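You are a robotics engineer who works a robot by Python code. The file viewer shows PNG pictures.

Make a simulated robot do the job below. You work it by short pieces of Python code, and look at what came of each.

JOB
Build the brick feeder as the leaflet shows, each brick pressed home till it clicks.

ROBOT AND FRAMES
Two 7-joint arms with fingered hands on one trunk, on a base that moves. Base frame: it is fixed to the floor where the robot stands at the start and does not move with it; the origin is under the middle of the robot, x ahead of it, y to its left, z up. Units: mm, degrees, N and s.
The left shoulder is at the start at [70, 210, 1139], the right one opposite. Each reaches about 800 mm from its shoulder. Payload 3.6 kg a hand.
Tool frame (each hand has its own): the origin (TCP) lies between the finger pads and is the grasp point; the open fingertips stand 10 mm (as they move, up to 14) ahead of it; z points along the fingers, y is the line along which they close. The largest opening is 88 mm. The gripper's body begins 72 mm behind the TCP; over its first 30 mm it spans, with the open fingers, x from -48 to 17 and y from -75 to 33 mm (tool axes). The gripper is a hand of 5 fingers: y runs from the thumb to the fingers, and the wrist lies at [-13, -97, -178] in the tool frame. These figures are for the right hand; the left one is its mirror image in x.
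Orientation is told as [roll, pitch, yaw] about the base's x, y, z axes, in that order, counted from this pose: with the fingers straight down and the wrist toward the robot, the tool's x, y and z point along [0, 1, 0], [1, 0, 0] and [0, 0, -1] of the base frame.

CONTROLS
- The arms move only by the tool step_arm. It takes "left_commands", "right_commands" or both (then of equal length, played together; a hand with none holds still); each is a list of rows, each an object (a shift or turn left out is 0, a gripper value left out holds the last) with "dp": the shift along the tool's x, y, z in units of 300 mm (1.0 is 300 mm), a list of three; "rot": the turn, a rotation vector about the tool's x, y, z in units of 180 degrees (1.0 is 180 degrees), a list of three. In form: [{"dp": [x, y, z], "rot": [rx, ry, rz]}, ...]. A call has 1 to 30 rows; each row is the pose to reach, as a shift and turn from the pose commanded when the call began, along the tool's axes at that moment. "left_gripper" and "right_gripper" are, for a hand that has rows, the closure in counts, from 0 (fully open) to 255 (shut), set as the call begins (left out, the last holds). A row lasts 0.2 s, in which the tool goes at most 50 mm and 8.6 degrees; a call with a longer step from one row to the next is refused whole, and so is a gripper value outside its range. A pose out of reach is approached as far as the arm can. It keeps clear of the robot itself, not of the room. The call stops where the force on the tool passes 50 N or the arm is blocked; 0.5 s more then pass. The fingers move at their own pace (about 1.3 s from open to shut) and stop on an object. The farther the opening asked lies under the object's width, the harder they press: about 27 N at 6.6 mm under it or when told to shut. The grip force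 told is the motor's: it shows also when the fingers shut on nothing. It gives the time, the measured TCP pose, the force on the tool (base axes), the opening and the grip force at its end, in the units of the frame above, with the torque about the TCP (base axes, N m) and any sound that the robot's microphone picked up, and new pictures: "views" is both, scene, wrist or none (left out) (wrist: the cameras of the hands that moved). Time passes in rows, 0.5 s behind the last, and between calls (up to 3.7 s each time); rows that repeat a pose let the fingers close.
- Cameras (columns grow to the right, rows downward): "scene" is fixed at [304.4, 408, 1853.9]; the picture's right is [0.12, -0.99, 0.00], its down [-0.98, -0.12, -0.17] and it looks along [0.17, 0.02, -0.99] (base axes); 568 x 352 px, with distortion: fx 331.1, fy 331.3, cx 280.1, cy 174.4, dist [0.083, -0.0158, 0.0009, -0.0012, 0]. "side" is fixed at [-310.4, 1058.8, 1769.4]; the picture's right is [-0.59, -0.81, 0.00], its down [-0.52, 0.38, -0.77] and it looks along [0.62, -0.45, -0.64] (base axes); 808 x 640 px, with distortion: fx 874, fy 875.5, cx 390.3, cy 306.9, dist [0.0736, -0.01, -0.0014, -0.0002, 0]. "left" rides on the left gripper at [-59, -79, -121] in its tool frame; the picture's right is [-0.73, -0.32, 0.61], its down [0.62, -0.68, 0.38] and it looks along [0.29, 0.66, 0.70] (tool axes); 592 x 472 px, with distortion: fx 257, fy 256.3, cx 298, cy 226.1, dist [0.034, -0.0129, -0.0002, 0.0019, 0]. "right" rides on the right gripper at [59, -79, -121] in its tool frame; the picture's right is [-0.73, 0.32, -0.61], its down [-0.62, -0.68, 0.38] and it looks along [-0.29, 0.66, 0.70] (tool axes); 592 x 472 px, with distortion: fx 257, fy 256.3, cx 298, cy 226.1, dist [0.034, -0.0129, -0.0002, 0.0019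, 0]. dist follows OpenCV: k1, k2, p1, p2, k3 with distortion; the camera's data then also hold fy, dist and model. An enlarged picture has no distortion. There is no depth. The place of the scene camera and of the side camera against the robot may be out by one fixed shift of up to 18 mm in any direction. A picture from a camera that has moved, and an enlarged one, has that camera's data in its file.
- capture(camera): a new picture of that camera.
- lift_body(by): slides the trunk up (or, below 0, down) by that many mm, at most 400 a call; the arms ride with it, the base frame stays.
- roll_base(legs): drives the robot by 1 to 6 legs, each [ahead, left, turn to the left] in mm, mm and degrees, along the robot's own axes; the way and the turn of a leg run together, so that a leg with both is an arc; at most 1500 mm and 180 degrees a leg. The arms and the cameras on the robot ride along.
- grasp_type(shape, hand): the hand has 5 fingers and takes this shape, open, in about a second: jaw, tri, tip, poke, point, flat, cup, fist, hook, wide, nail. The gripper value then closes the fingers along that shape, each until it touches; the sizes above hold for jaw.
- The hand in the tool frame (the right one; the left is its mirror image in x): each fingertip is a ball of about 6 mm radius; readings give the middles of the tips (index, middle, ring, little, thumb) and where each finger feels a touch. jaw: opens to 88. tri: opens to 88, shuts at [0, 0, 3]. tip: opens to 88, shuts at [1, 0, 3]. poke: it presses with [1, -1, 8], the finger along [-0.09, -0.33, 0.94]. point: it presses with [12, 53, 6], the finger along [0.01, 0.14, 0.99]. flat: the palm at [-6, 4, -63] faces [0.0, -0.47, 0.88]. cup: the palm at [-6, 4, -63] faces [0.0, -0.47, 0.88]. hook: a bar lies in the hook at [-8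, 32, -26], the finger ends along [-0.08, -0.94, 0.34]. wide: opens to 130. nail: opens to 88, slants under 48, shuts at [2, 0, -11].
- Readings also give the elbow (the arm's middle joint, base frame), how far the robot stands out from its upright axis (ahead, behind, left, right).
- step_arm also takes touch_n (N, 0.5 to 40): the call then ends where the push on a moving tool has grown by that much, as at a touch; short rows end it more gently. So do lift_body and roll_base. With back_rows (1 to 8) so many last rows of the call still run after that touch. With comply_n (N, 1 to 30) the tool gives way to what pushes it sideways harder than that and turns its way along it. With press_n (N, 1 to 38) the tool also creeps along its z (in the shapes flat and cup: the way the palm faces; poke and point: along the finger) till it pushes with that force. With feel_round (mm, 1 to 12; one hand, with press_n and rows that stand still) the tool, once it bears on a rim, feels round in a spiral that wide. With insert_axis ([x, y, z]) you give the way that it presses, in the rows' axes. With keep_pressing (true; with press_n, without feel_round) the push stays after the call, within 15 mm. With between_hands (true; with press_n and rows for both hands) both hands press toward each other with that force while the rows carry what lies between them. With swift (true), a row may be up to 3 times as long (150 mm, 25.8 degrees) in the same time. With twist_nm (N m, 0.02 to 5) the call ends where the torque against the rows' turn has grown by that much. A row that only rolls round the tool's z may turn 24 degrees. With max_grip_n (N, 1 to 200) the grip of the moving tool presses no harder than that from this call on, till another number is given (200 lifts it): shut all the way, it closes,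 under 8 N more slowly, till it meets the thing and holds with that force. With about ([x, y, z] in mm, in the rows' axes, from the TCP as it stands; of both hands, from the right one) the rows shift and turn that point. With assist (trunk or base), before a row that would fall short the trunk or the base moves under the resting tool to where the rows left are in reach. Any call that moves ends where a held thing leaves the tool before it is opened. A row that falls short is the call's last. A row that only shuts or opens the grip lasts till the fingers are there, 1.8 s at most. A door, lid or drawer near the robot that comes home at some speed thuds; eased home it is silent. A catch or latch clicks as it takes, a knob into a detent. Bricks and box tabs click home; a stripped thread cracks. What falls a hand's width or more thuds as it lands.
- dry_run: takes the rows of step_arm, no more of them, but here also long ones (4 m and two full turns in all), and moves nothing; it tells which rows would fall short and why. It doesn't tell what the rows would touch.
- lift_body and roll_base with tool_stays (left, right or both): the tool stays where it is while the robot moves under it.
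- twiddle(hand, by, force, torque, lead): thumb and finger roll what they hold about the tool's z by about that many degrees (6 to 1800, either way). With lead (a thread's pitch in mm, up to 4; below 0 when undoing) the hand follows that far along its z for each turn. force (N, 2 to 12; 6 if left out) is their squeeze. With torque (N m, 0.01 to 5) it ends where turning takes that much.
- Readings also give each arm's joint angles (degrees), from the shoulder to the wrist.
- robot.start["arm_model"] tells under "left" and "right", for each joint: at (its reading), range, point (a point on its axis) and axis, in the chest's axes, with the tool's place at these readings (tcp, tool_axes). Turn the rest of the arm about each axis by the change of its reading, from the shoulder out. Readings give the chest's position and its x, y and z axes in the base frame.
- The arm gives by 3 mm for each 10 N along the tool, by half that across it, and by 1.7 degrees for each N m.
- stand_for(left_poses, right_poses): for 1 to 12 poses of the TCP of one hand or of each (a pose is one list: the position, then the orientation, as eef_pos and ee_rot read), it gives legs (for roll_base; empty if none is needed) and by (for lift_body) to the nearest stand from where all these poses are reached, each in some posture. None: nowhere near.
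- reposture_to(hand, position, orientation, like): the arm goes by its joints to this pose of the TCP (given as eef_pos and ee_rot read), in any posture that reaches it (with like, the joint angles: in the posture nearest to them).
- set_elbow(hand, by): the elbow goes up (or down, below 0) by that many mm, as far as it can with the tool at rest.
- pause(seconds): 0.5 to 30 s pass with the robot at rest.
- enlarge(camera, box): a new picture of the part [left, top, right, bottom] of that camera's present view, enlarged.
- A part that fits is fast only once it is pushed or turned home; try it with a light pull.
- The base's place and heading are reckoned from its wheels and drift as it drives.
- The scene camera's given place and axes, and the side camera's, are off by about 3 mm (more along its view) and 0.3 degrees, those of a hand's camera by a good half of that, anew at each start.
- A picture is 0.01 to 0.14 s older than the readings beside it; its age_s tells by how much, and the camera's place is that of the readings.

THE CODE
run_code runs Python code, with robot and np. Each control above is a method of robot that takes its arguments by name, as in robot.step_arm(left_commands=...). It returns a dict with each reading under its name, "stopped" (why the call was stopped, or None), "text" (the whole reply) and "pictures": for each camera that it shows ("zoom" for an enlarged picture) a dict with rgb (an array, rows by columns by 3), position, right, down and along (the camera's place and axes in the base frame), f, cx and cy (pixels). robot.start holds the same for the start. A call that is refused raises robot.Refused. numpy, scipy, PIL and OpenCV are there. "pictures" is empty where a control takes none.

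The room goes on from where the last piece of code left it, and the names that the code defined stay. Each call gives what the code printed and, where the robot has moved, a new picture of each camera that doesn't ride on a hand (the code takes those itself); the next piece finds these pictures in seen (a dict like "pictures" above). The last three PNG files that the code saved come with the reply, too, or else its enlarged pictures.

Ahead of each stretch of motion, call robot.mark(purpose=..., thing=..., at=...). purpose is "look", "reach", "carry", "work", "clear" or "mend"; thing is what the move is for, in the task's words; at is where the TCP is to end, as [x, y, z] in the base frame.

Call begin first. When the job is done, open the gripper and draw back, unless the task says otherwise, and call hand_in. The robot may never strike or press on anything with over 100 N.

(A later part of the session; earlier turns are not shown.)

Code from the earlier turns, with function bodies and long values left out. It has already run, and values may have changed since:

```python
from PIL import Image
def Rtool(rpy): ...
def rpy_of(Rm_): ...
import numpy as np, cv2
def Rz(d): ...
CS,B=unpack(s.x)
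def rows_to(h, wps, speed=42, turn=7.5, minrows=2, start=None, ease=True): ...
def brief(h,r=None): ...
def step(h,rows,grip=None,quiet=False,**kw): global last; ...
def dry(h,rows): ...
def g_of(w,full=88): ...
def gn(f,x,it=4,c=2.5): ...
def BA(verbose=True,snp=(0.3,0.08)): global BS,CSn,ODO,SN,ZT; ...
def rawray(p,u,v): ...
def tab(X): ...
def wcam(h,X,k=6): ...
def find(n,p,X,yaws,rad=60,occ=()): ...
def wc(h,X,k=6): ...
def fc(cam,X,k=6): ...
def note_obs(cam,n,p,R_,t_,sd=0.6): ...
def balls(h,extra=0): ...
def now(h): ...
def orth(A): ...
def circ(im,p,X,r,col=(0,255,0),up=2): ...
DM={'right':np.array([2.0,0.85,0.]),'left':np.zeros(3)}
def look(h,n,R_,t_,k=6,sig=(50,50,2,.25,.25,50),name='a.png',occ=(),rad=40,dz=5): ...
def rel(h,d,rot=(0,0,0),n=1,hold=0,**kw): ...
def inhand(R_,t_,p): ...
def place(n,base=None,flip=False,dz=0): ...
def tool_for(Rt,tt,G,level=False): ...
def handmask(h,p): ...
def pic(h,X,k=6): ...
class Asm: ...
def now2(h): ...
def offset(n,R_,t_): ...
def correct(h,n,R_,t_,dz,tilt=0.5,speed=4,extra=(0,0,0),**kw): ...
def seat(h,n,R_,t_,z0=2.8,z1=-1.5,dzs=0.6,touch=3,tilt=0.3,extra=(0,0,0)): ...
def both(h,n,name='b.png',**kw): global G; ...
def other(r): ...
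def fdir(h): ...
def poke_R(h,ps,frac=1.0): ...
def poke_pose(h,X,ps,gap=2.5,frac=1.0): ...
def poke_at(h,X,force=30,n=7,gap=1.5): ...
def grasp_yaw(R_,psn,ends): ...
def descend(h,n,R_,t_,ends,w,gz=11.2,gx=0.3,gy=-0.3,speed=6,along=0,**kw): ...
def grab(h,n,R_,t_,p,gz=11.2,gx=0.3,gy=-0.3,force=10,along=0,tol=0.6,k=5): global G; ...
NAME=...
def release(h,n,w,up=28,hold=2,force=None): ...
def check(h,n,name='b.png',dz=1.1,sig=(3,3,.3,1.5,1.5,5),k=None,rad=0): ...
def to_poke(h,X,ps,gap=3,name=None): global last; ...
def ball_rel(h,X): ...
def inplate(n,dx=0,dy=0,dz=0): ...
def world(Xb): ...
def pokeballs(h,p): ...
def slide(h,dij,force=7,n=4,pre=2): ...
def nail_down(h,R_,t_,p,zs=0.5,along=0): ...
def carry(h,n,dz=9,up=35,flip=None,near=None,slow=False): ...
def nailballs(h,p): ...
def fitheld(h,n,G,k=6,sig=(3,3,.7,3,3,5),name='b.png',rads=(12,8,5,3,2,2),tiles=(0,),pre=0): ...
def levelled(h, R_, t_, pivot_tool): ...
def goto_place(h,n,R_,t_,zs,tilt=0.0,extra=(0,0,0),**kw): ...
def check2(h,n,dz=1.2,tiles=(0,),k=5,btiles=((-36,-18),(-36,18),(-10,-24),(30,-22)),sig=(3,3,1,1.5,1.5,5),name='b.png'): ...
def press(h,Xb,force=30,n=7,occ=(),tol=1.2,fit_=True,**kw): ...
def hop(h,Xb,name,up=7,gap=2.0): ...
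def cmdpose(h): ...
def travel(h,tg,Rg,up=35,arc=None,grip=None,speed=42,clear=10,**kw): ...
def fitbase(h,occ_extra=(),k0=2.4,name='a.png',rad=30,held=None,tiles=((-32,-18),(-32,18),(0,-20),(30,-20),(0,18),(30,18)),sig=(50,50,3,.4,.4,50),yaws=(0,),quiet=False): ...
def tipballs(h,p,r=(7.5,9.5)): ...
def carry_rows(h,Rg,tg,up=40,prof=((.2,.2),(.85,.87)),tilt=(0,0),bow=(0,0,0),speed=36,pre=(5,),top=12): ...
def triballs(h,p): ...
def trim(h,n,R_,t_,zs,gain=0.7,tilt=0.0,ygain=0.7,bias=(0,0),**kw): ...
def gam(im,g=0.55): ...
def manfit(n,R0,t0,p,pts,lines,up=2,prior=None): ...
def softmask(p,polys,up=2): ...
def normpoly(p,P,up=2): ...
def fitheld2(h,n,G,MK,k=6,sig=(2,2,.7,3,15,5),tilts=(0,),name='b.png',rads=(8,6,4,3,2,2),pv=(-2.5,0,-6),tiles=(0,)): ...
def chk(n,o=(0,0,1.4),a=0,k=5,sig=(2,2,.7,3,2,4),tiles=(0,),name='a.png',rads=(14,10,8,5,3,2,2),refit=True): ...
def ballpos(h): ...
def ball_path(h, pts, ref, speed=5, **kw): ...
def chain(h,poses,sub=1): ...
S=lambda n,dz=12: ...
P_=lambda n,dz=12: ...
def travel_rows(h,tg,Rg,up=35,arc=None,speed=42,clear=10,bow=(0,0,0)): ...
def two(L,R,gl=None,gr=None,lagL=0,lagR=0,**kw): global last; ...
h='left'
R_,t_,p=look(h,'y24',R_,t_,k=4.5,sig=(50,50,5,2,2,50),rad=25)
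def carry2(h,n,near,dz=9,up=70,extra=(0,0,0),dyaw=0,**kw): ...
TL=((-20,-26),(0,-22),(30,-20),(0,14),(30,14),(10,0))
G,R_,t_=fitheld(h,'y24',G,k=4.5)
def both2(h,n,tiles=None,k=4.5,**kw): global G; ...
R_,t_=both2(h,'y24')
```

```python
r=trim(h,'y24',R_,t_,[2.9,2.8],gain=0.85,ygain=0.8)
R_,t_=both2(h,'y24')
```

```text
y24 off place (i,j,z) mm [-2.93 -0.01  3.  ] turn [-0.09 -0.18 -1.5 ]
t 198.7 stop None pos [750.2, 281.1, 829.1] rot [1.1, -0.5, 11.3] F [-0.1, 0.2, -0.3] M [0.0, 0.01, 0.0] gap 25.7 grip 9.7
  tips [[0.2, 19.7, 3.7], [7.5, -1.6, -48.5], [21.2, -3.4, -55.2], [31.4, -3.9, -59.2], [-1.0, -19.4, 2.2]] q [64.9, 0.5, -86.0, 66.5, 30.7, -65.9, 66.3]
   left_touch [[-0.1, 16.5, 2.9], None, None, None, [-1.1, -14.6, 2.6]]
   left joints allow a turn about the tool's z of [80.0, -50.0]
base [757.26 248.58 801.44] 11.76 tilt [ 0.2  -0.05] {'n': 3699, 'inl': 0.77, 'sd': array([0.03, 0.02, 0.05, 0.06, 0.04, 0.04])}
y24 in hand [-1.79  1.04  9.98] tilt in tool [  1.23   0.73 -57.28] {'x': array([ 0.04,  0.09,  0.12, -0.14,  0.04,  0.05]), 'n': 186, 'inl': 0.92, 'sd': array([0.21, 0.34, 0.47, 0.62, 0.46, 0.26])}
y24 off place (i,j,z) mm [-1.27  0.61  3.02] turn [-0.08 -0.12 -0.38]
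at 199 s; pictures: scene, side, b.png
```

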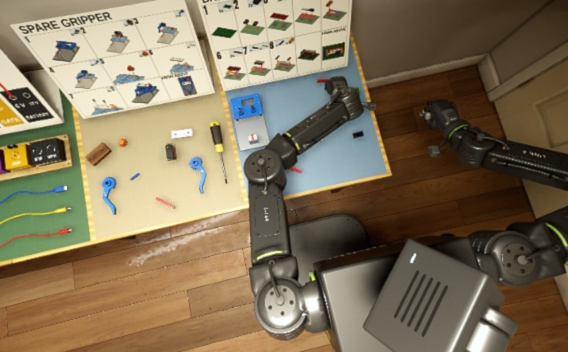

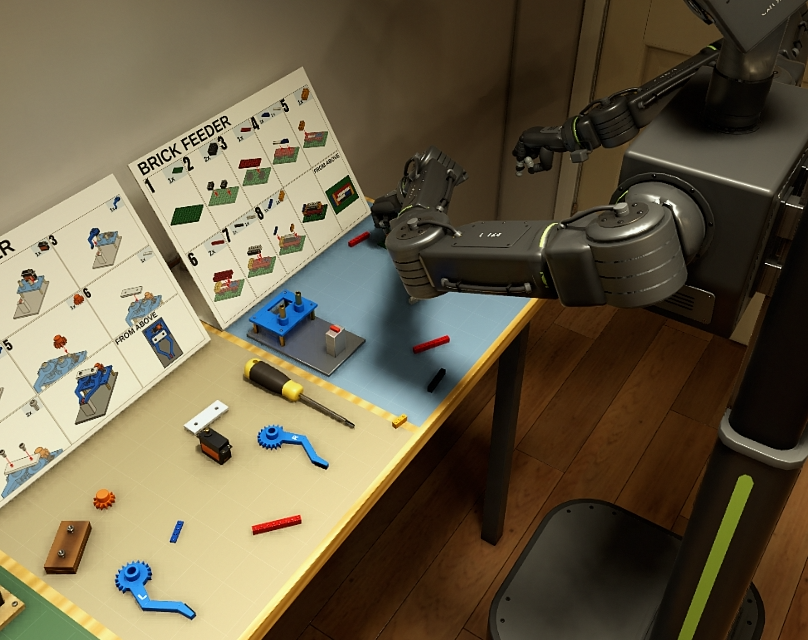

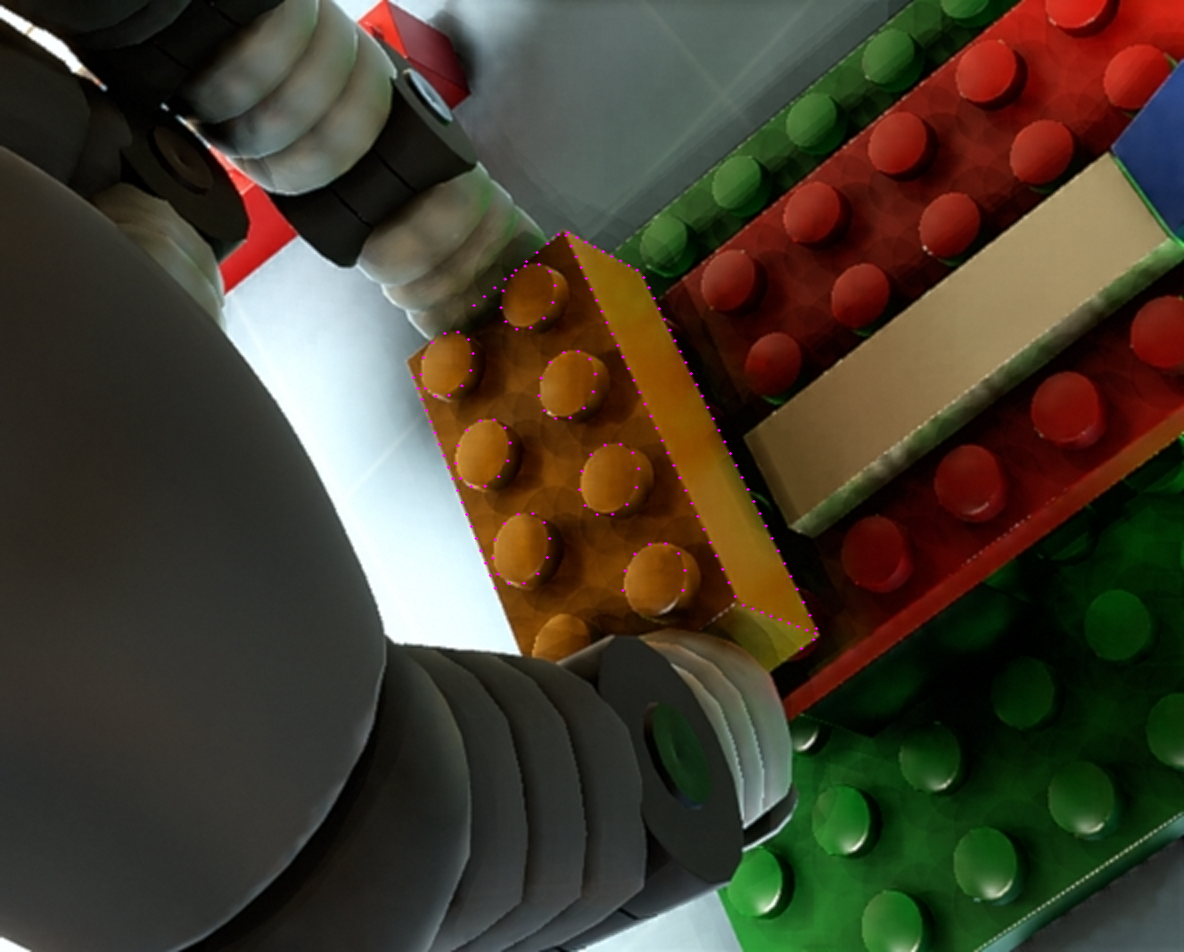

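```python
r=trim(h,'y24',R_,t_,[2.6,2.2],gain=0.95,ygain=0.8)
R_,t_=both2(h,'y24')
```

```text
y24 off place (i,j,z) mm [-1.27  0.61  3.02] turn [-0.08 -0.12 -0.38]
t 199.4 stop None pos [749.3, 279.6, 829.3] rot [1.2, -0.5, 11.4] F [0.4, 0.0, -0.5] M [0.0, -0.02, -0.03] gap 25.7 grip 10.0
  tips [[0.2, 19.7, 3.7], [7.5, -1.6, -48.5], [21.2, -3.4, -55.2], [31.4, -3.9, -59.2], [-1.0, -19.4, 2.2]] q [64.8, 0.3, -86.0, 66.5, 30.5, -66.1, 66.6]
   left_touch [[0.3, 16.9, 2.9], None, None, None, [-0.9, -15.6, 2.1]]
   left joints allow a turn about the tool's z of [80.0, -50.0]
base [757.   248.01 800.09] 11.81 tilt [ 0.21 -0.02] {'n': 3665, 'inl': 0.75, 'sd': array([0.03, 0.02, 0.05, 0.06, 0.04, 0.03])}
y24 in hand [-1.71  1.14 10.12] tilt in tool [  1.14   0.67 -57.28] {'x': array([ 0.07,  0.09,  0.14, -0.05,  0.09,  0.01]), 'n': 185, 'inl': 0.94, 'sd': array([0.22, 0.35, 0.47, 0.63, 0.47, 0.27])}
y24 off place (i,j,z) mm [-0.31 -0.16  2.15] turn [-0.04 -0.05 -0.21]
at 199 s; pictures: scene, side, b.png
```

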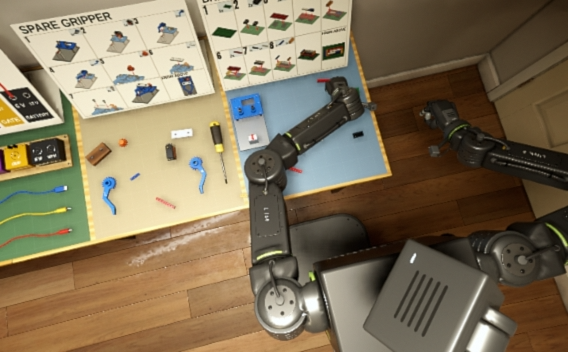

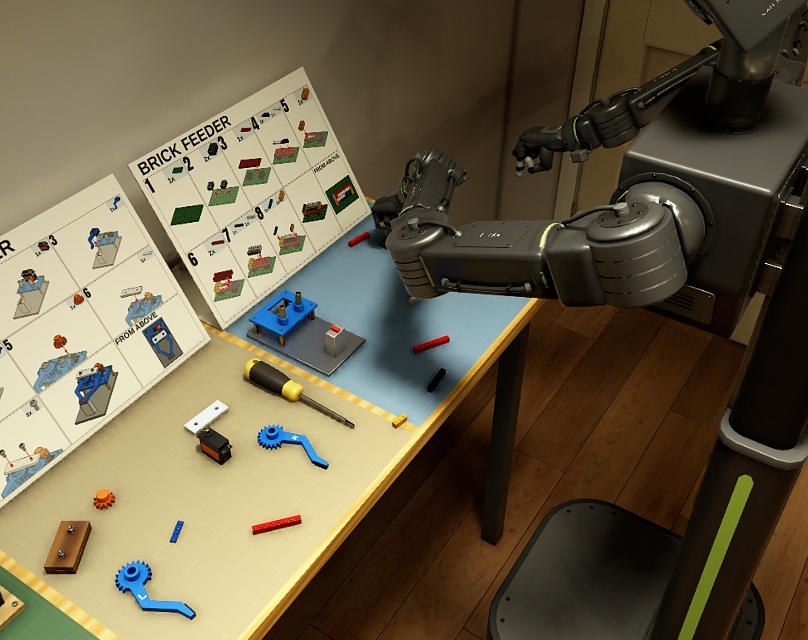

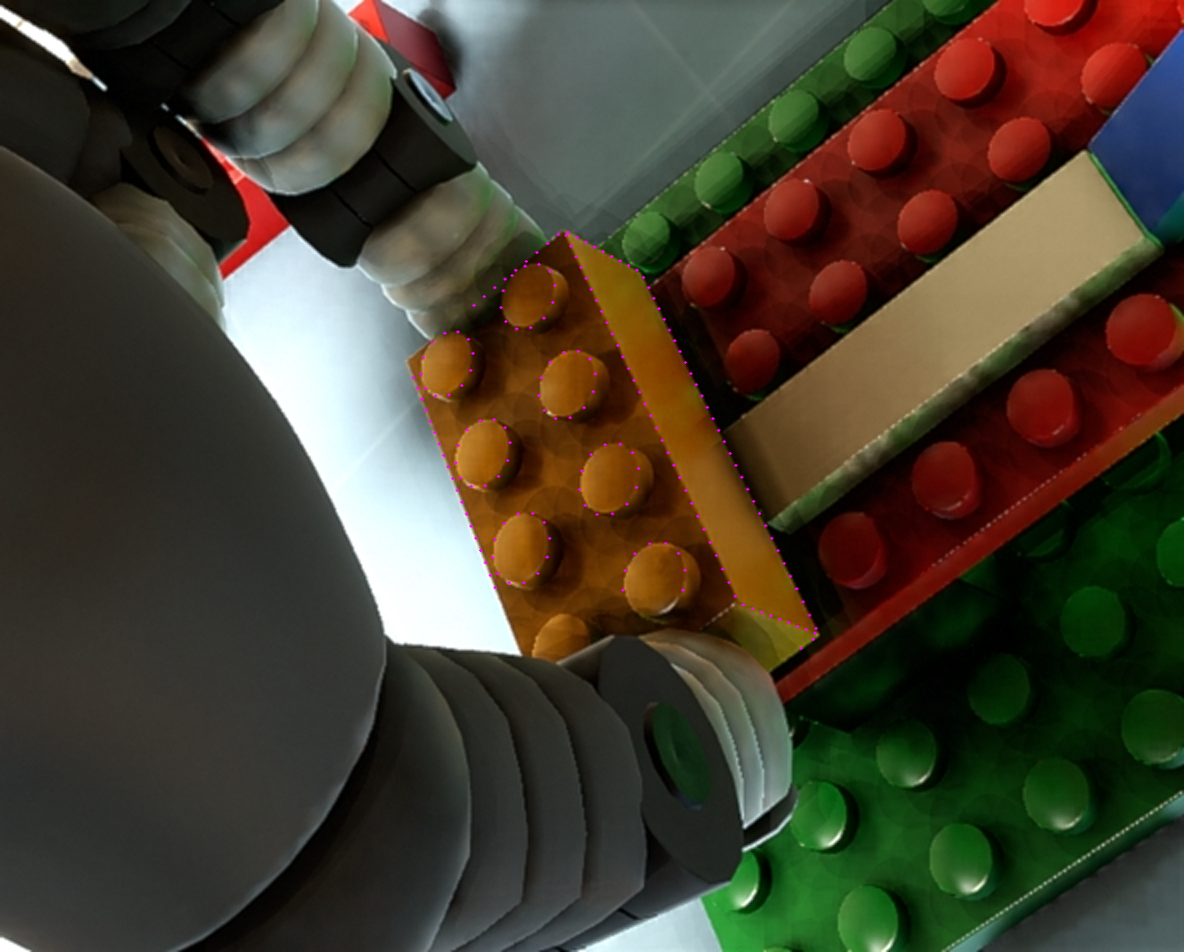

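```python
r=trim(h,'y24',R_,t_,[1.6,0.8,0.0],gain=0.9,ygain=0.6)
R_,t_=both2(h,'y24')
```

```text
y24 off place (i,j,z) mm [-0.31 -0.16  2.15] turn [-0.04 -0.05 -0.21]
t 200.2 stop None pos [750.2, 278.1, 828.1] rot [1.2, -0.4, 12.0] F [0.6, -0.2, 1.3] M [-0.03, -0.01, 0.0] gap 25.7 grip 9.9
  tips [[0.2, 19.7, 3.7], [7.5, -1.6, -48.5], [21.2, -3.4, -55.2], [31.4, -3.9, -59.2], [-1.0, -19.4, 2.2]] q [64.6, -0.1, -86.0, 65.8, 30.2, -66.2, 67.0]
   left_touch [[-0.4, 15.9, 4.2], None, None, None, [-1.0, -14.8, 1.7]]
   left joints allow a turn about the tool's z of [80.0, -40.0]
base [758.04 246.86 801.33] 11.81 tilt [ 0.21 -0.07] {'n': 3600, 'inl': 0.76, 'sd': array([0.03, 0.02, 0.05, 0.06, 0.04, 0.03])}
y24 in hand [-1.68  1.33 10.06] tilt in tool [  1.53   0.17 -57.28] {'x': array([ 0.07,  0.13, -0.06, -0.5 , -0.4 ,  0.  ]), 'n': 185, 'inl': 0.93, 'sd': array([0.22, 0.35, 0.47, 0.64, 0.47, 0.28])}
y24 off place (i,j,z) mm [-0.45  0.07  0.39] turn [ 0.41 -0.39  0.24]
at 200 s; pictures: scene, side, b.png
```

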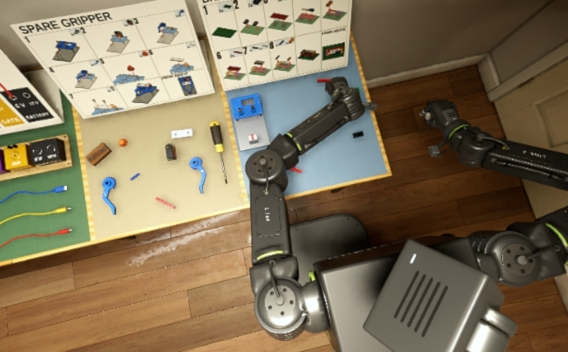

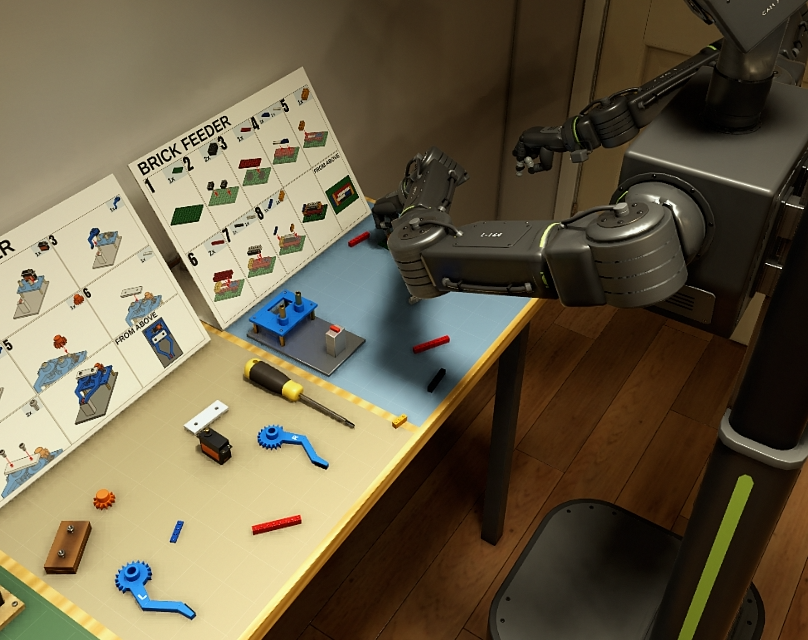

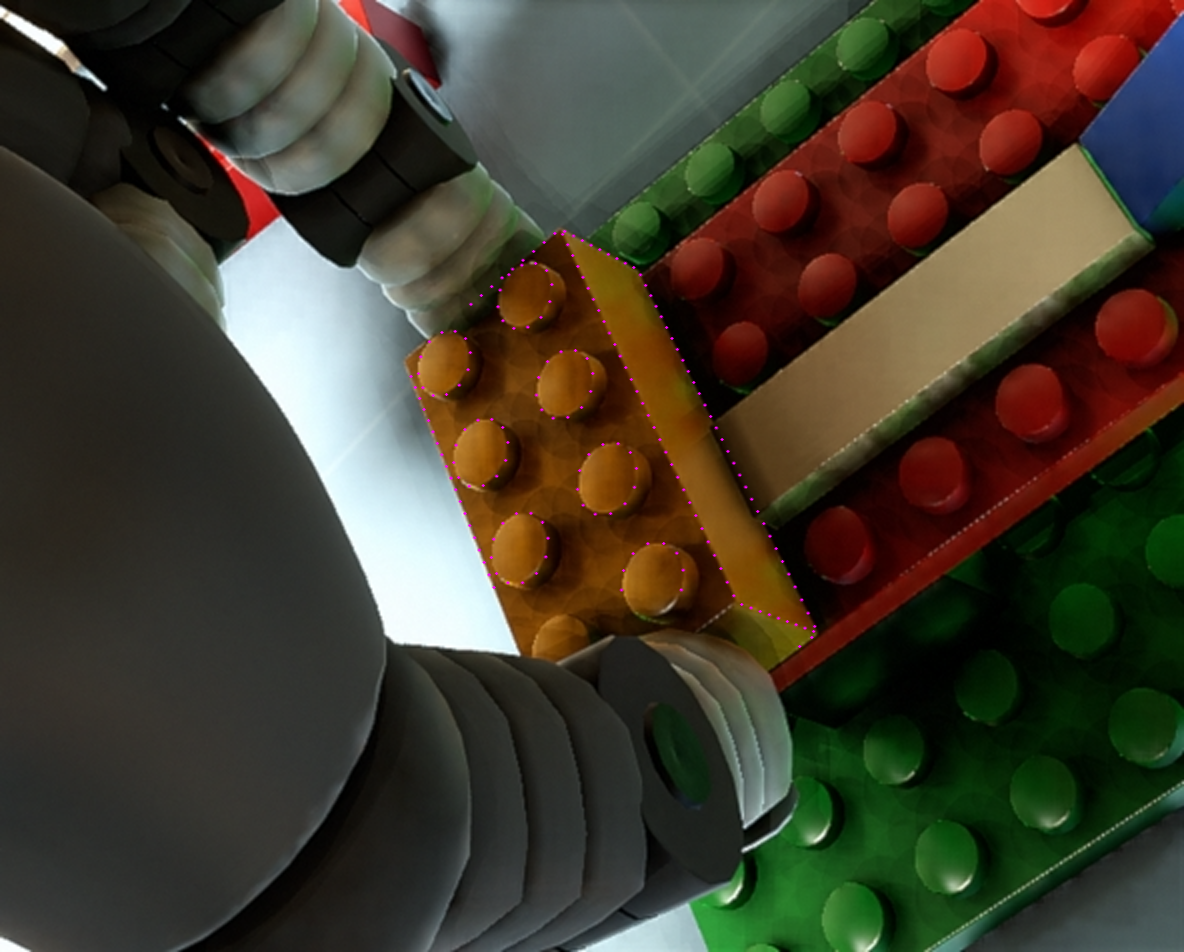

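```python
Rn,tn=now2(h);robot.mark(purpose='work',thing=NAME['y24'],at=(tn-[0,0,1.2]).tolist())
r=rel(h,[0,0,0],n=5,press_n=16,grip=255,max_grip_n=20)
R_,t_=both2(h,'y24',sig=(3,3,2,3,3,5))
```

```text
t 201.4 stop None pos [749.8, 278.4, 823.9] rot [1.1, -0.7, 11.9] F [-2.3, 2.0, 15.2] M [0.02, -0.04, 0.03] gap 24.9 grip 20.1
  tips [[-1.8, 19.1, 3.0], [7.5, -1.6, -48.5], [21.2, -3.4, -55.2], [31.4, -3.9, -59.2], [-0.5, -17.5, 2.1]] q [64.2, -0.4, -86.0, 64.8, 29.8, -65.4, 66.9]
   left_mean force [-1.53, 0.69, 10.39]
   left_touch [[-2.4, 17.4, 3.5], None, None, None, [-1.2, -15.7, 2.8]]
   right_mean force [-0.16, 0.24, 0.04]
   left joints allow a turn about the tool's z of [80.0, -40.0]
base [756.75 247.37 801.31] 11.78 tilt [0.16 0.06] {'n': 3579, 'inl': 0.76, 'sd': array([0.03, 0.02, 0.05, 0.06, 0.04, 0.03])}
y24 in hand [-1.83  1.71  7.89] tilt in tool [  1.37   0.2  -57.28] {'x': array([-0.17,  0.38, -2.18,  0.  ,  0.16,  0.89]), 'n': 180, 'inl': 0.91, 'sd': array([0.29, 0.46, 0.62, 0.68, 0.48, 0.32])}
y24 off place (i,j,z) mm [-0.56  0.43  0.05] turn [ 0.64 -0.27 -0.6 ]
at 201 s; pictures: scene, side, b.png
```

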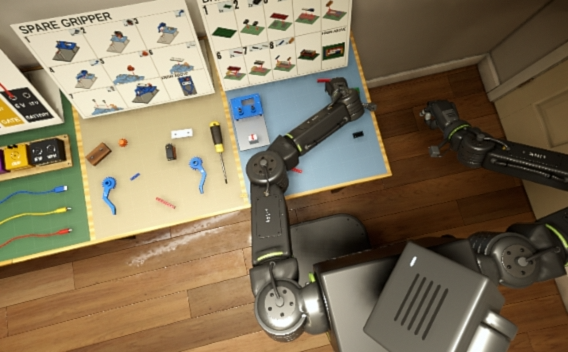

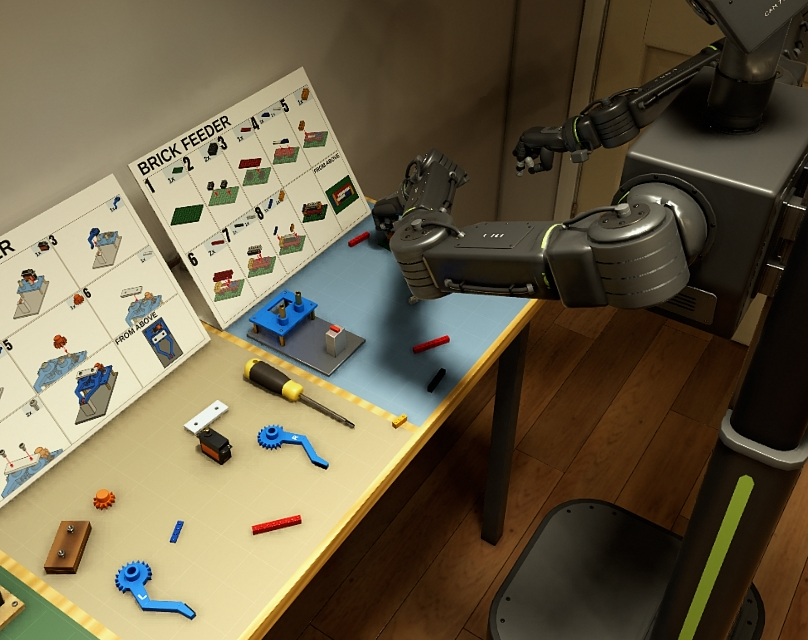

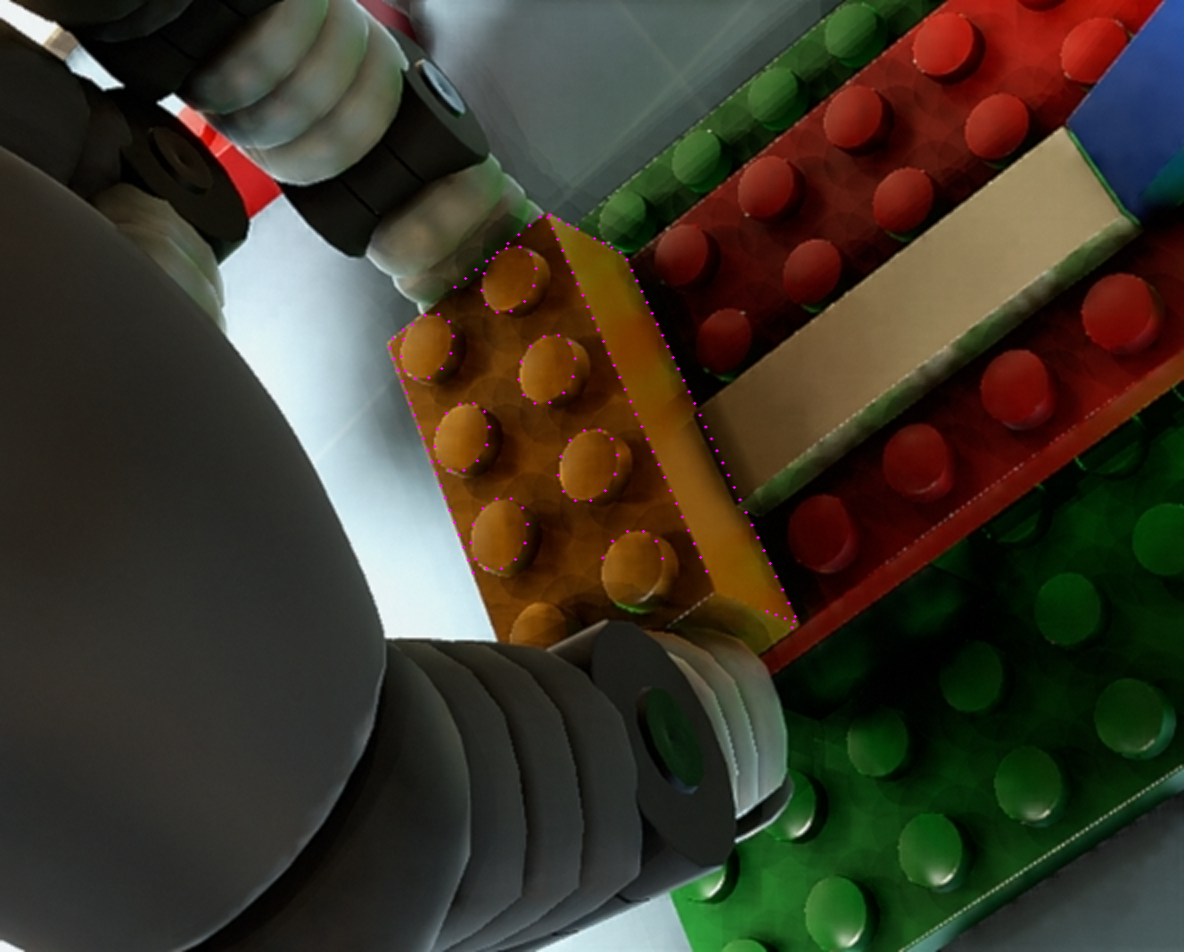

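```python
Rn,tn=now2(h);robot.mark(purpose='clear',thing=NAME['y24'],at=(tn+[0,0,28]).tolist())
r=rel(h,Rn.T@np.array([-0.3,0.3,5.8]),n=1,max_grip_n=10)
r=release(h,'y24',46,up=30,hold=2)
R_,t_=chk('y24',(0,0,1.2),0,k=4.5,rads=(6,4,3,2,2))
```

```text
t 202.2 stop None pos [750.0, 278.3, 827.4] rot [1.1, -0.5, 11.9] F [1.3, 0.5, 4.9] M [-0.01, 0.0, -0.01] gap 24.6 grip 11.4
  tips [[0.4, 20.8, 3.3], [7.5, -1.6, -48.5], [21.2, -3.4, -55.2], [31.4, -3.9, -59.2], [-1.2, -19.0, 3.1]] q [64.3, -0.1, -85.9, 65.8, 29.8, -66.0, 67.0]
   left_touch [[-0.2, 16.3, 3.1], None, None, None, [-1.6, -15.3, 1.2]]
   left joints allow a turn about the tool's z of [80.0, -40.0]
t 205.5 stop None pos [751.8, 278.6, 853.3] rot [1.2, -0.4, 12.0] F [-0.3, 0.0, -0.6] M [0.0, 0.02, -0.02] gap 45.6 grip 0.0
  tips [[0.2, 29.4, 2.3], [6.9, -3.2, -39.6], [21.1, -6.3, -46.4], [30.5, -7.3, -51.8], [0.1, -29.9, 3.2]] q [66.3, 0.8, -84.0, 69.0, 31.5, -69.6, 65.9]
   left joints allow a turn about the tool's z of [90.0, -50.0]
base [756.87 247.69 800.81] 12.0 tilt [ 0.2  -0.07] {'n': 3565, 'inl': 0.82, 'sd': array([0.03, 0.02, 0.06, 0.07, 0.05, 0.03])}
{'x': array([-0.45, -0.32, -0.37,  0.3 , -0.42,  1.83]), 'n': 225, 'inl': 0.89, 'sd': array([0.21, 0.31, 0.46, 0.55, 0.58, 0.25])}
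y24 off place (i,j,z) mm [-0.45 -0.32  0.83] turn [ 0.3  -0.42  1.83]
at 206 s; pictures: scene, side, a.png
```

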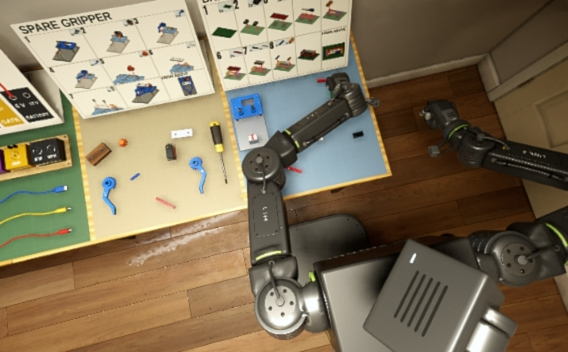

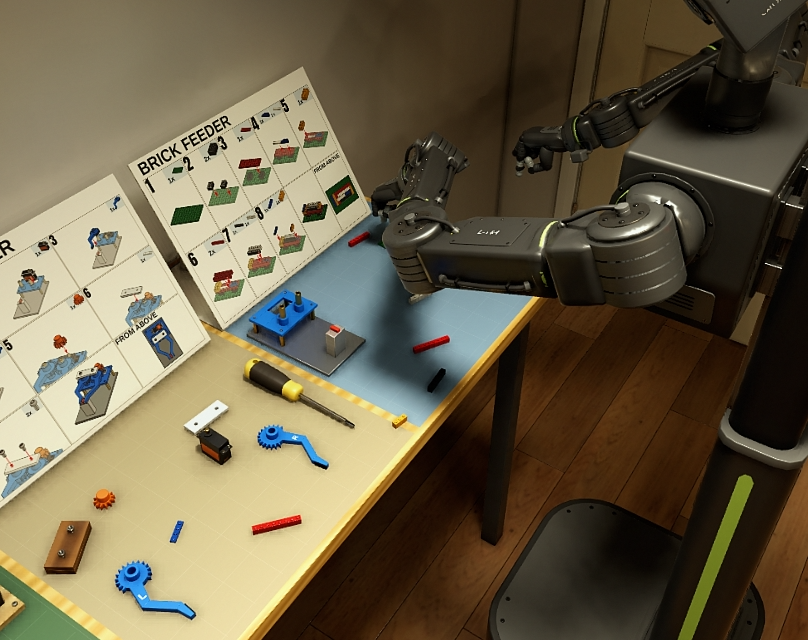

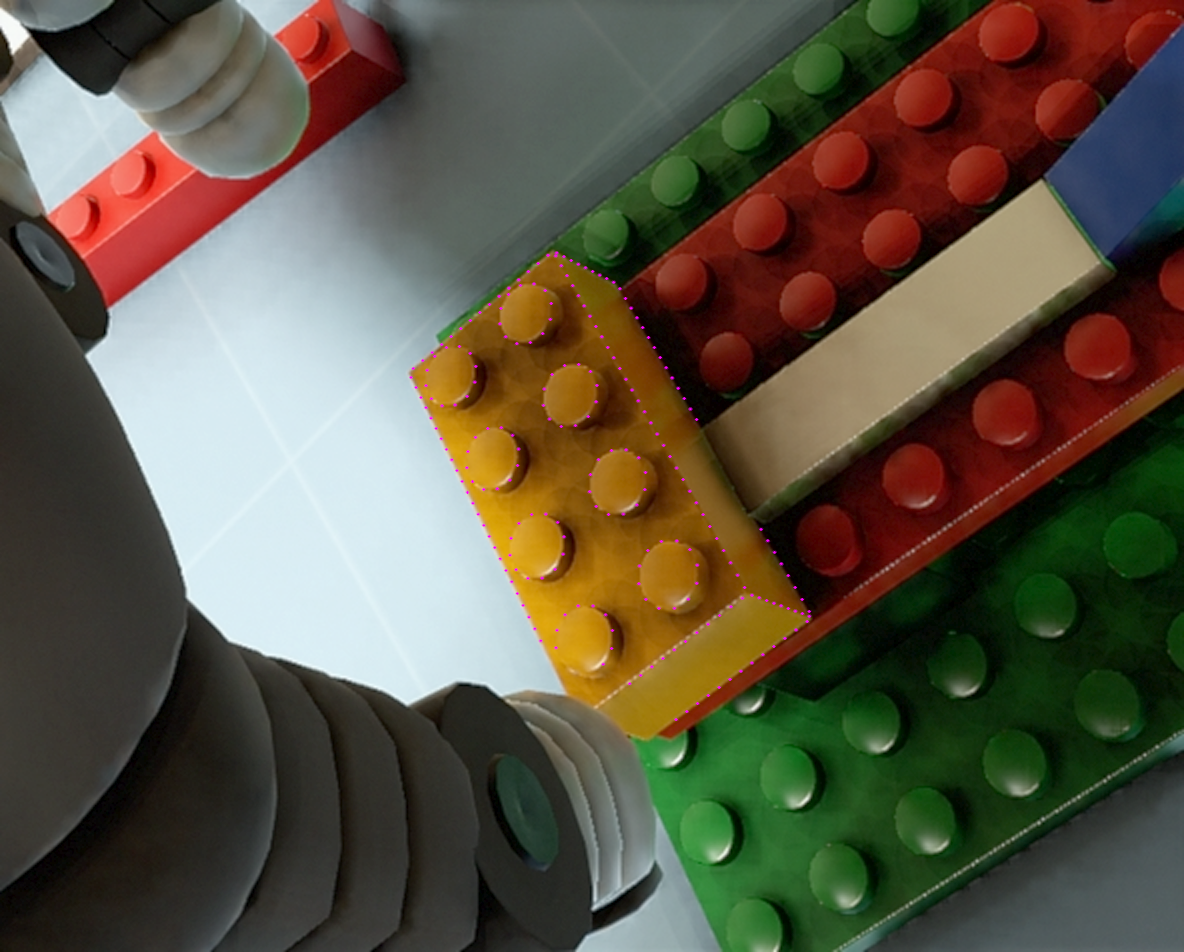

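```python
last=robot.grasp_type(shape='tri',hand='left')
Xb=inplate('y24');tgR,RgR=poke_pose('right',world(Xb),12,gap=9)
L=travel_rows('left',P_('r8a',50),Rtool([0,0,-9.3]),up=15,clear=5)
Rn,tn=now2('right');R=rows_to('right',[(tgR+[-8,-40,32],RgR),(tgR,RgR)],start=(Rn,tn),speed=34)
robot.mark(purpose='work',thing=NAME['y24'],at=(tgR-[0,0,9]).tolist())
r=two(L,R,gl=g_of(24),lagR=3)
h='right'
R_,t_=chk('y24',(-.2,-.5,1.5),1.5,k=4.5,rads=(8,6,4,3,2,2));print(ballpos(h)-Xb)
ps=fc('side',B['base'][1]+[0,0,12],6);a=ps['rgb'];H_,W_=a.shape[:2];Image.fromarray(a[H_//2-170:H_//2+170,W_//2-230:W_//2+230]).resize((1150,850),Image.BICUBIC).save('b.png')
```

```text
13 rows
t 210.3 stop None pos [497.5, 397.7, 845.2] rot [0.0, -0.1, -9.5] F [-0.6, 0.0, 0.6] M [-0.03, -0.01, 0.0] gap 24.4 grip 0.2
  tips [[-6.6, 18.0, 2.3], [6.3, 17.8, 3.6], [20.6, -6.3, -45.9], [30.9, -6.9, -52.2], [-0.8, -18.6, 2.8]] q [61.4, 53.9, -94.6, 133.3, 25.4, -61.6, 63.0]
   left joints allow a turn about the tool's z of [230.0, -20.0]
   right joints allow a turn about the tool's z of [80.0, -360.0]
t 210.3 stop None pos [746.7, 277.8, 845.6] rot [5.2, -19.3, 11.5] F [-0.7, -1.0, -1.2] M [-0.03, -0.03, 0.0] gap 0.1 grip 0.0
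  tips [[2.6, 0.1, 3.4], [-7.5, -3.1, -40.1], [-20.6, -5.7, -45.8], [-30.6, -7.7, -52.6], [6.2, -3.4, -34.0]] q [77.4, 32.1, -111.2, 102.0, 10.5, -68.8, 112.0]
   left joints allow a turn about the tool's z of [230.0, -20.0]
   right joints allow a turn about the tool's z of [80.0, -360.0]
base [759.31 249.48 800.69] 12.18 tilt [0.13 0.21] {'n': 2294, 'inl': 0.79, 'sd': array([0.07, 0.03, 0.07, 0.06, 0.09, 0.05])}
{'x': array([ 0.17, -0.07, -0.14,  0.04, -0.29,  0.45]), 'n': 149, 'inl': 0.91, 'sd': array([0.16, 0.45, 0.43, 0.46, 0.49, 0.25])}
y24 off place (i,j,z) mm [-0.03 -0.57  1.36] turn [ 0.04 -0.29  1.95]
[-1.91 -3.02 14.23]
at 210 s; pictures: scene, side, a.png, b.png
```

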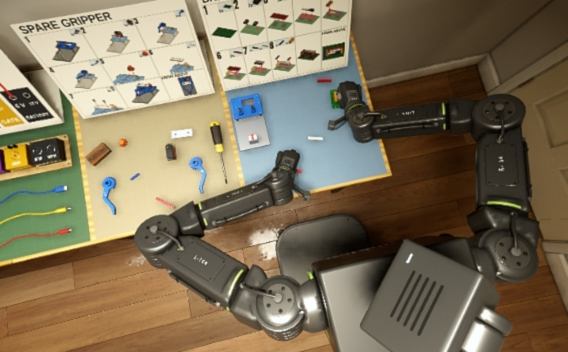

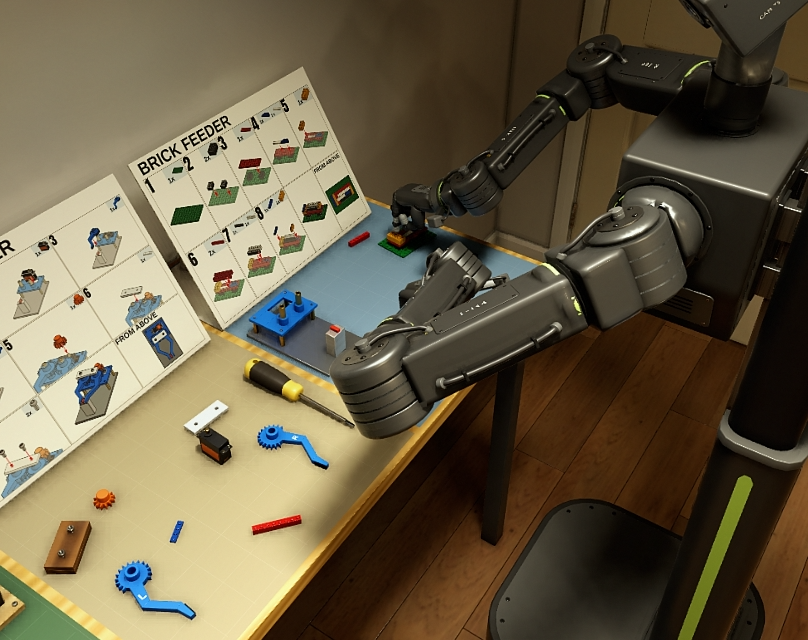

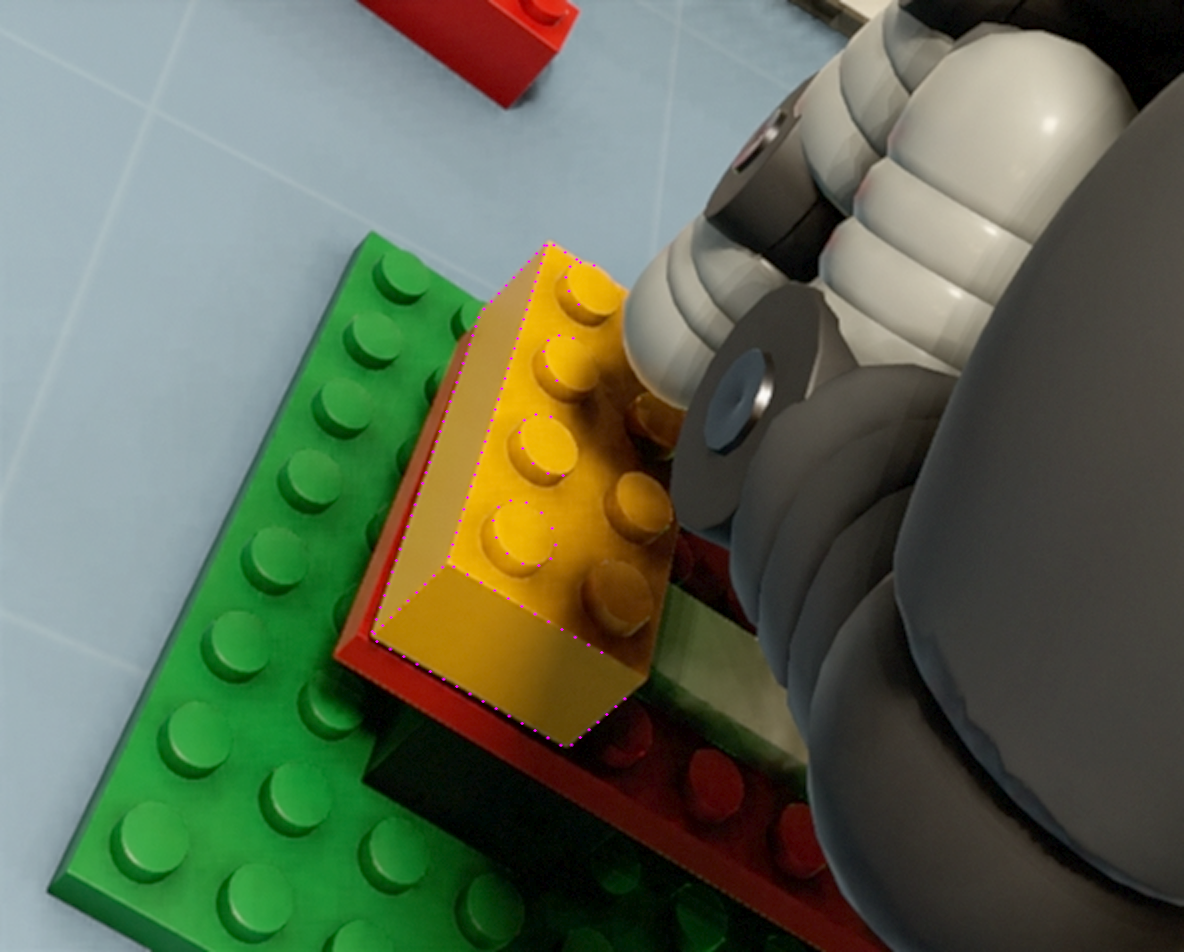

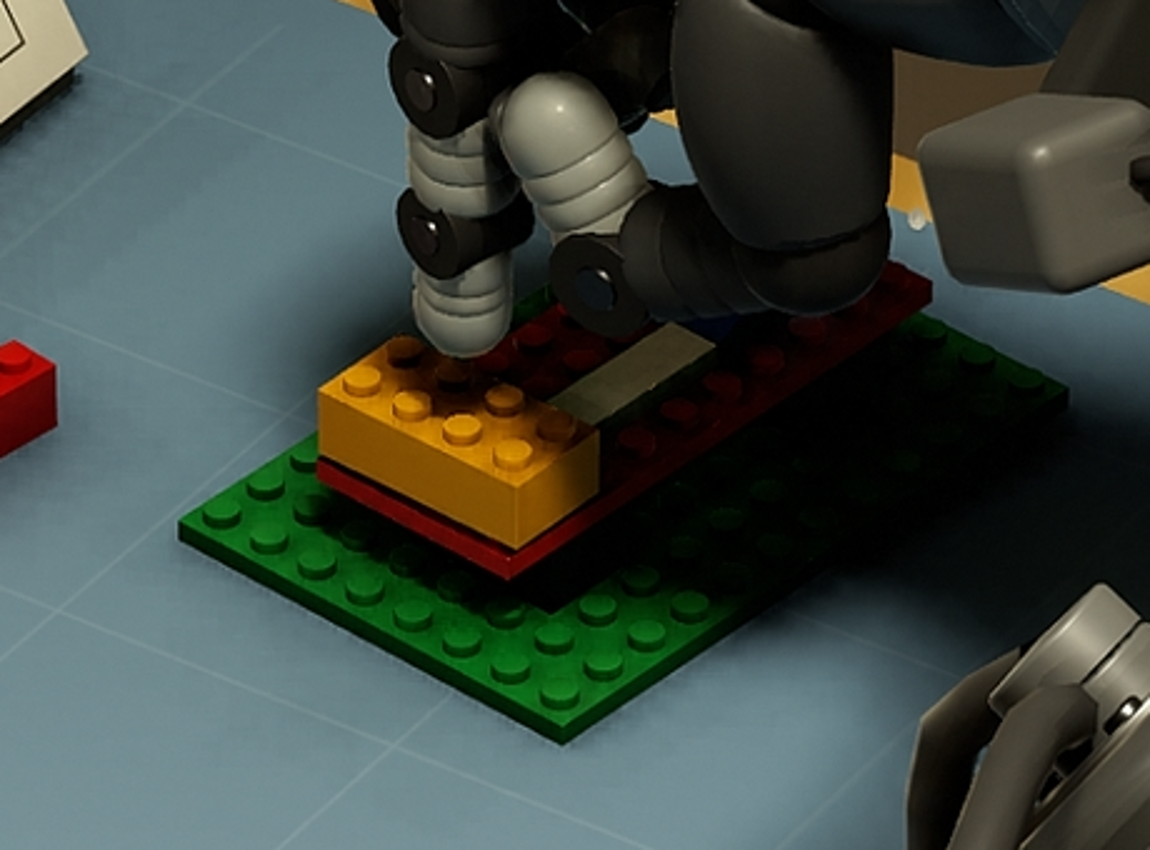

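```python
r=ball_path(h,[(0,-0.6,9),(0,-0.4,6.0)],Xb,speed=6,quiet=True)
r=rel(h,[0,0,0],n=7,press_n=36);other(r)
R_,t_=chk('y24',(0,-.3,1.0),1,k=4.5,rads=(8,6,4,3,2,2));print(ballpos(h)-Xb)
```

```text
t 213.1 stop None pos [747.7, 277.0, 834.5] rot [5.6, -20.7, 11.5] F [-3.9, -4.1, 37.2] M [0.03, -0.25, -0.04] gap 0.1 grip 0.1
  tips [[2.0, 2.3, 3.6], [-7.5, -3.1, -40.1], [-20.6, -5.7, -45.8], [-30.6, -7.7, -52.6], [6.2, -3.4, -34.0]] q [74.9, 31.4, -110.8, 99.0, 7.3, -67.5, 113.0]
   left_mean force [0.17, 0.12, 0.07]
   right_mean force [-2.65, -2.24, 25.58]
   right_touch [[0.4, 5.0, 8.9], None, None, None, None]
   right joints allow a turn about the tool's z of [80.0, -360.0]
[]
base [758.88 249.74 800.85] 12.13 tilt [0.16 0.27] {'n': 1902, 'inl': 0.76, 'sd': array([0.07, 0.04, 0.07, 0.06, 0.09, 0.05])}
{'x': array([ 0.05,  0.18, -0.12, -0.14,  0.67,  0.98]), 'n': 103, 'inl': 0.96, 'sd': array([0.21, 0.71, 0.59, 0.65, 0.54, 0.26])}
y24 off place (i,j,z) mm [ 0.05 -0.12  0.88] turn [-0.13  0.66  1.98]
[-0.88 -0.03  4.19]
at 213 s; pictures: scene, side, a.png
```

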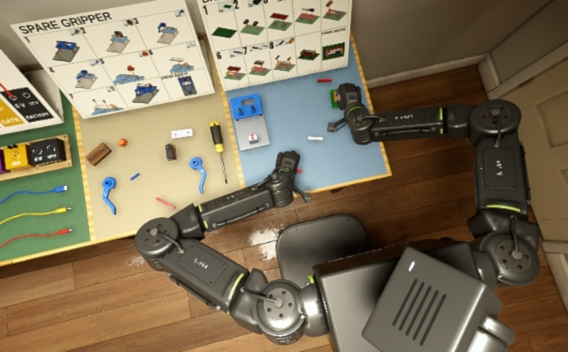

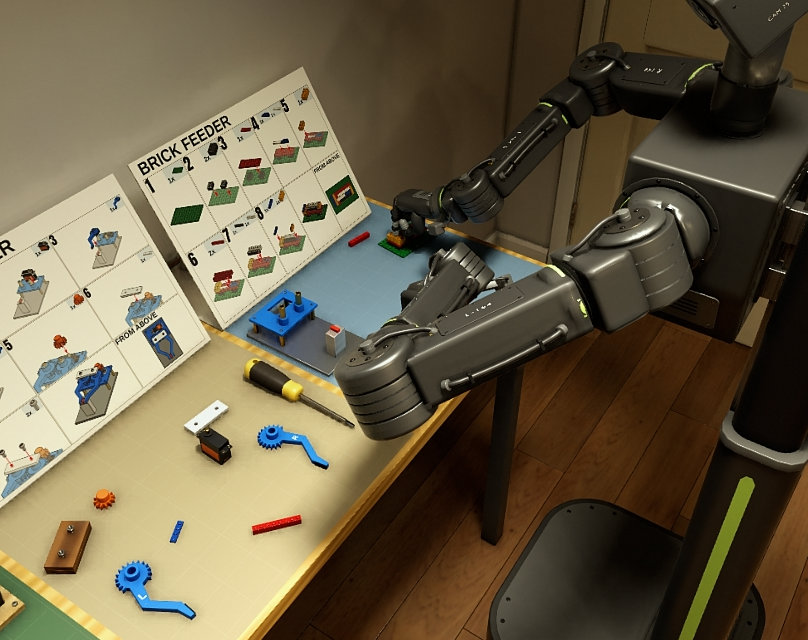

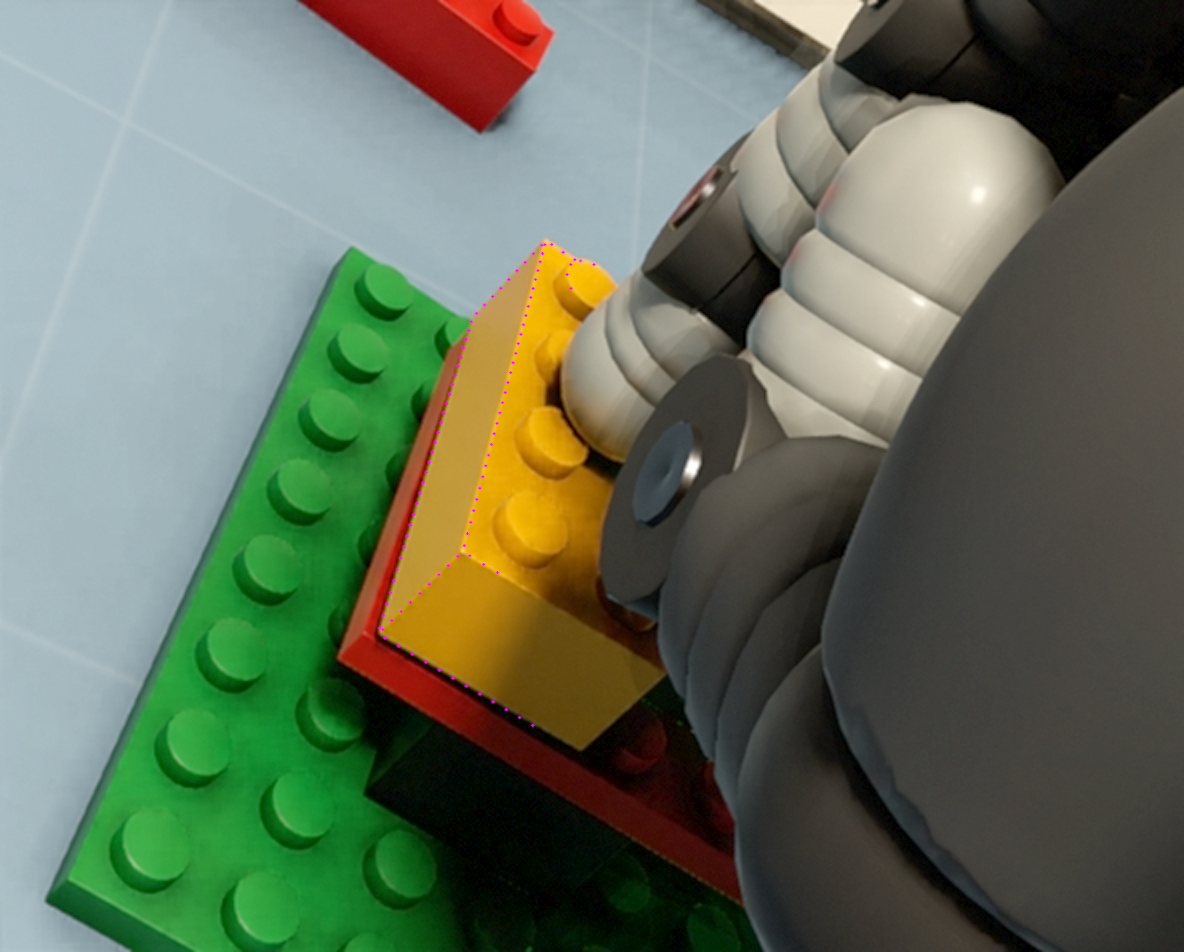

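```python
def twist(h,deg,force=10,n=4,pre=2,dij=(0,0)):
    Rn,tn=now2(h);ax=Rn.T@np.array([0,0,1.]);d=Rn.T@B['base'][0]@np.array([dij[0],dij[1],0.])
    rows=[dict(dp=[0,0,0])]*pre+[dict(dp=(d*(k+1)/n/300).tolist(),rot=(ax*deg*(k+1)/n/180).tolist()) for k in range(n)]
    r=step(h,rows,press_n=force,about=last[h+'_fingertips'][0]);other(r);return r
r=twist(h,-6,force=12,n=4,pre=3)
R_,t_=chk('y24',(0,-.3,1.0),.5,k=4.5,rads=(8,6,4,3,2,2));print(ballpos(h)-Xb)
```

```text
t 215.1 stop None pos [749.9, 277.1, 836.3] rot [5.5, -19.6, 5.5] F [1.9, -0.8, 12.6] M [-0.01, -0.02, -0.02] gap 0.1 grip 0.3
  tips [[1.3, 0.2, 3.4], [-7.5, -3.1, -40.1], [-20.6, -5.7, -45.8], [-30.6, -7.7, -52.6], [6.2, -3.4, -34.0]] q [74.0, 29.6, -108.6, 98.6, 10.4, -73.6, 113.8]
   right_touch [[0.3, 2.6, 7.6], None, None, None, None]
   right joints allow a turn about the tool's z of [10.0, -360.0]
[]
base [757.9  247.65 801.29] 12.09 tilt [0.05 0.27] {'n': 1723, 'inl': 0.77, 'sd': array([0.08, 0.05, 0.08, 0.06, 0.09, 0.05])}
{'x': array([ 0.19,  0.13, -0.04,  0.11, -0.42,  1.45]), 'n': 112, 'inl': 0.95, 'sd': array([0.25, 0.61, 0.56, 0.5 , 0.54, 0.28])}
y24 off place (i,j,z) mm [ 0.19 -0.17  0.96] turn [ 0.11 -0.42  1.95]
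[0.41 0.31 4.04]
at 215 s; pictures: scene, side, a.png
```

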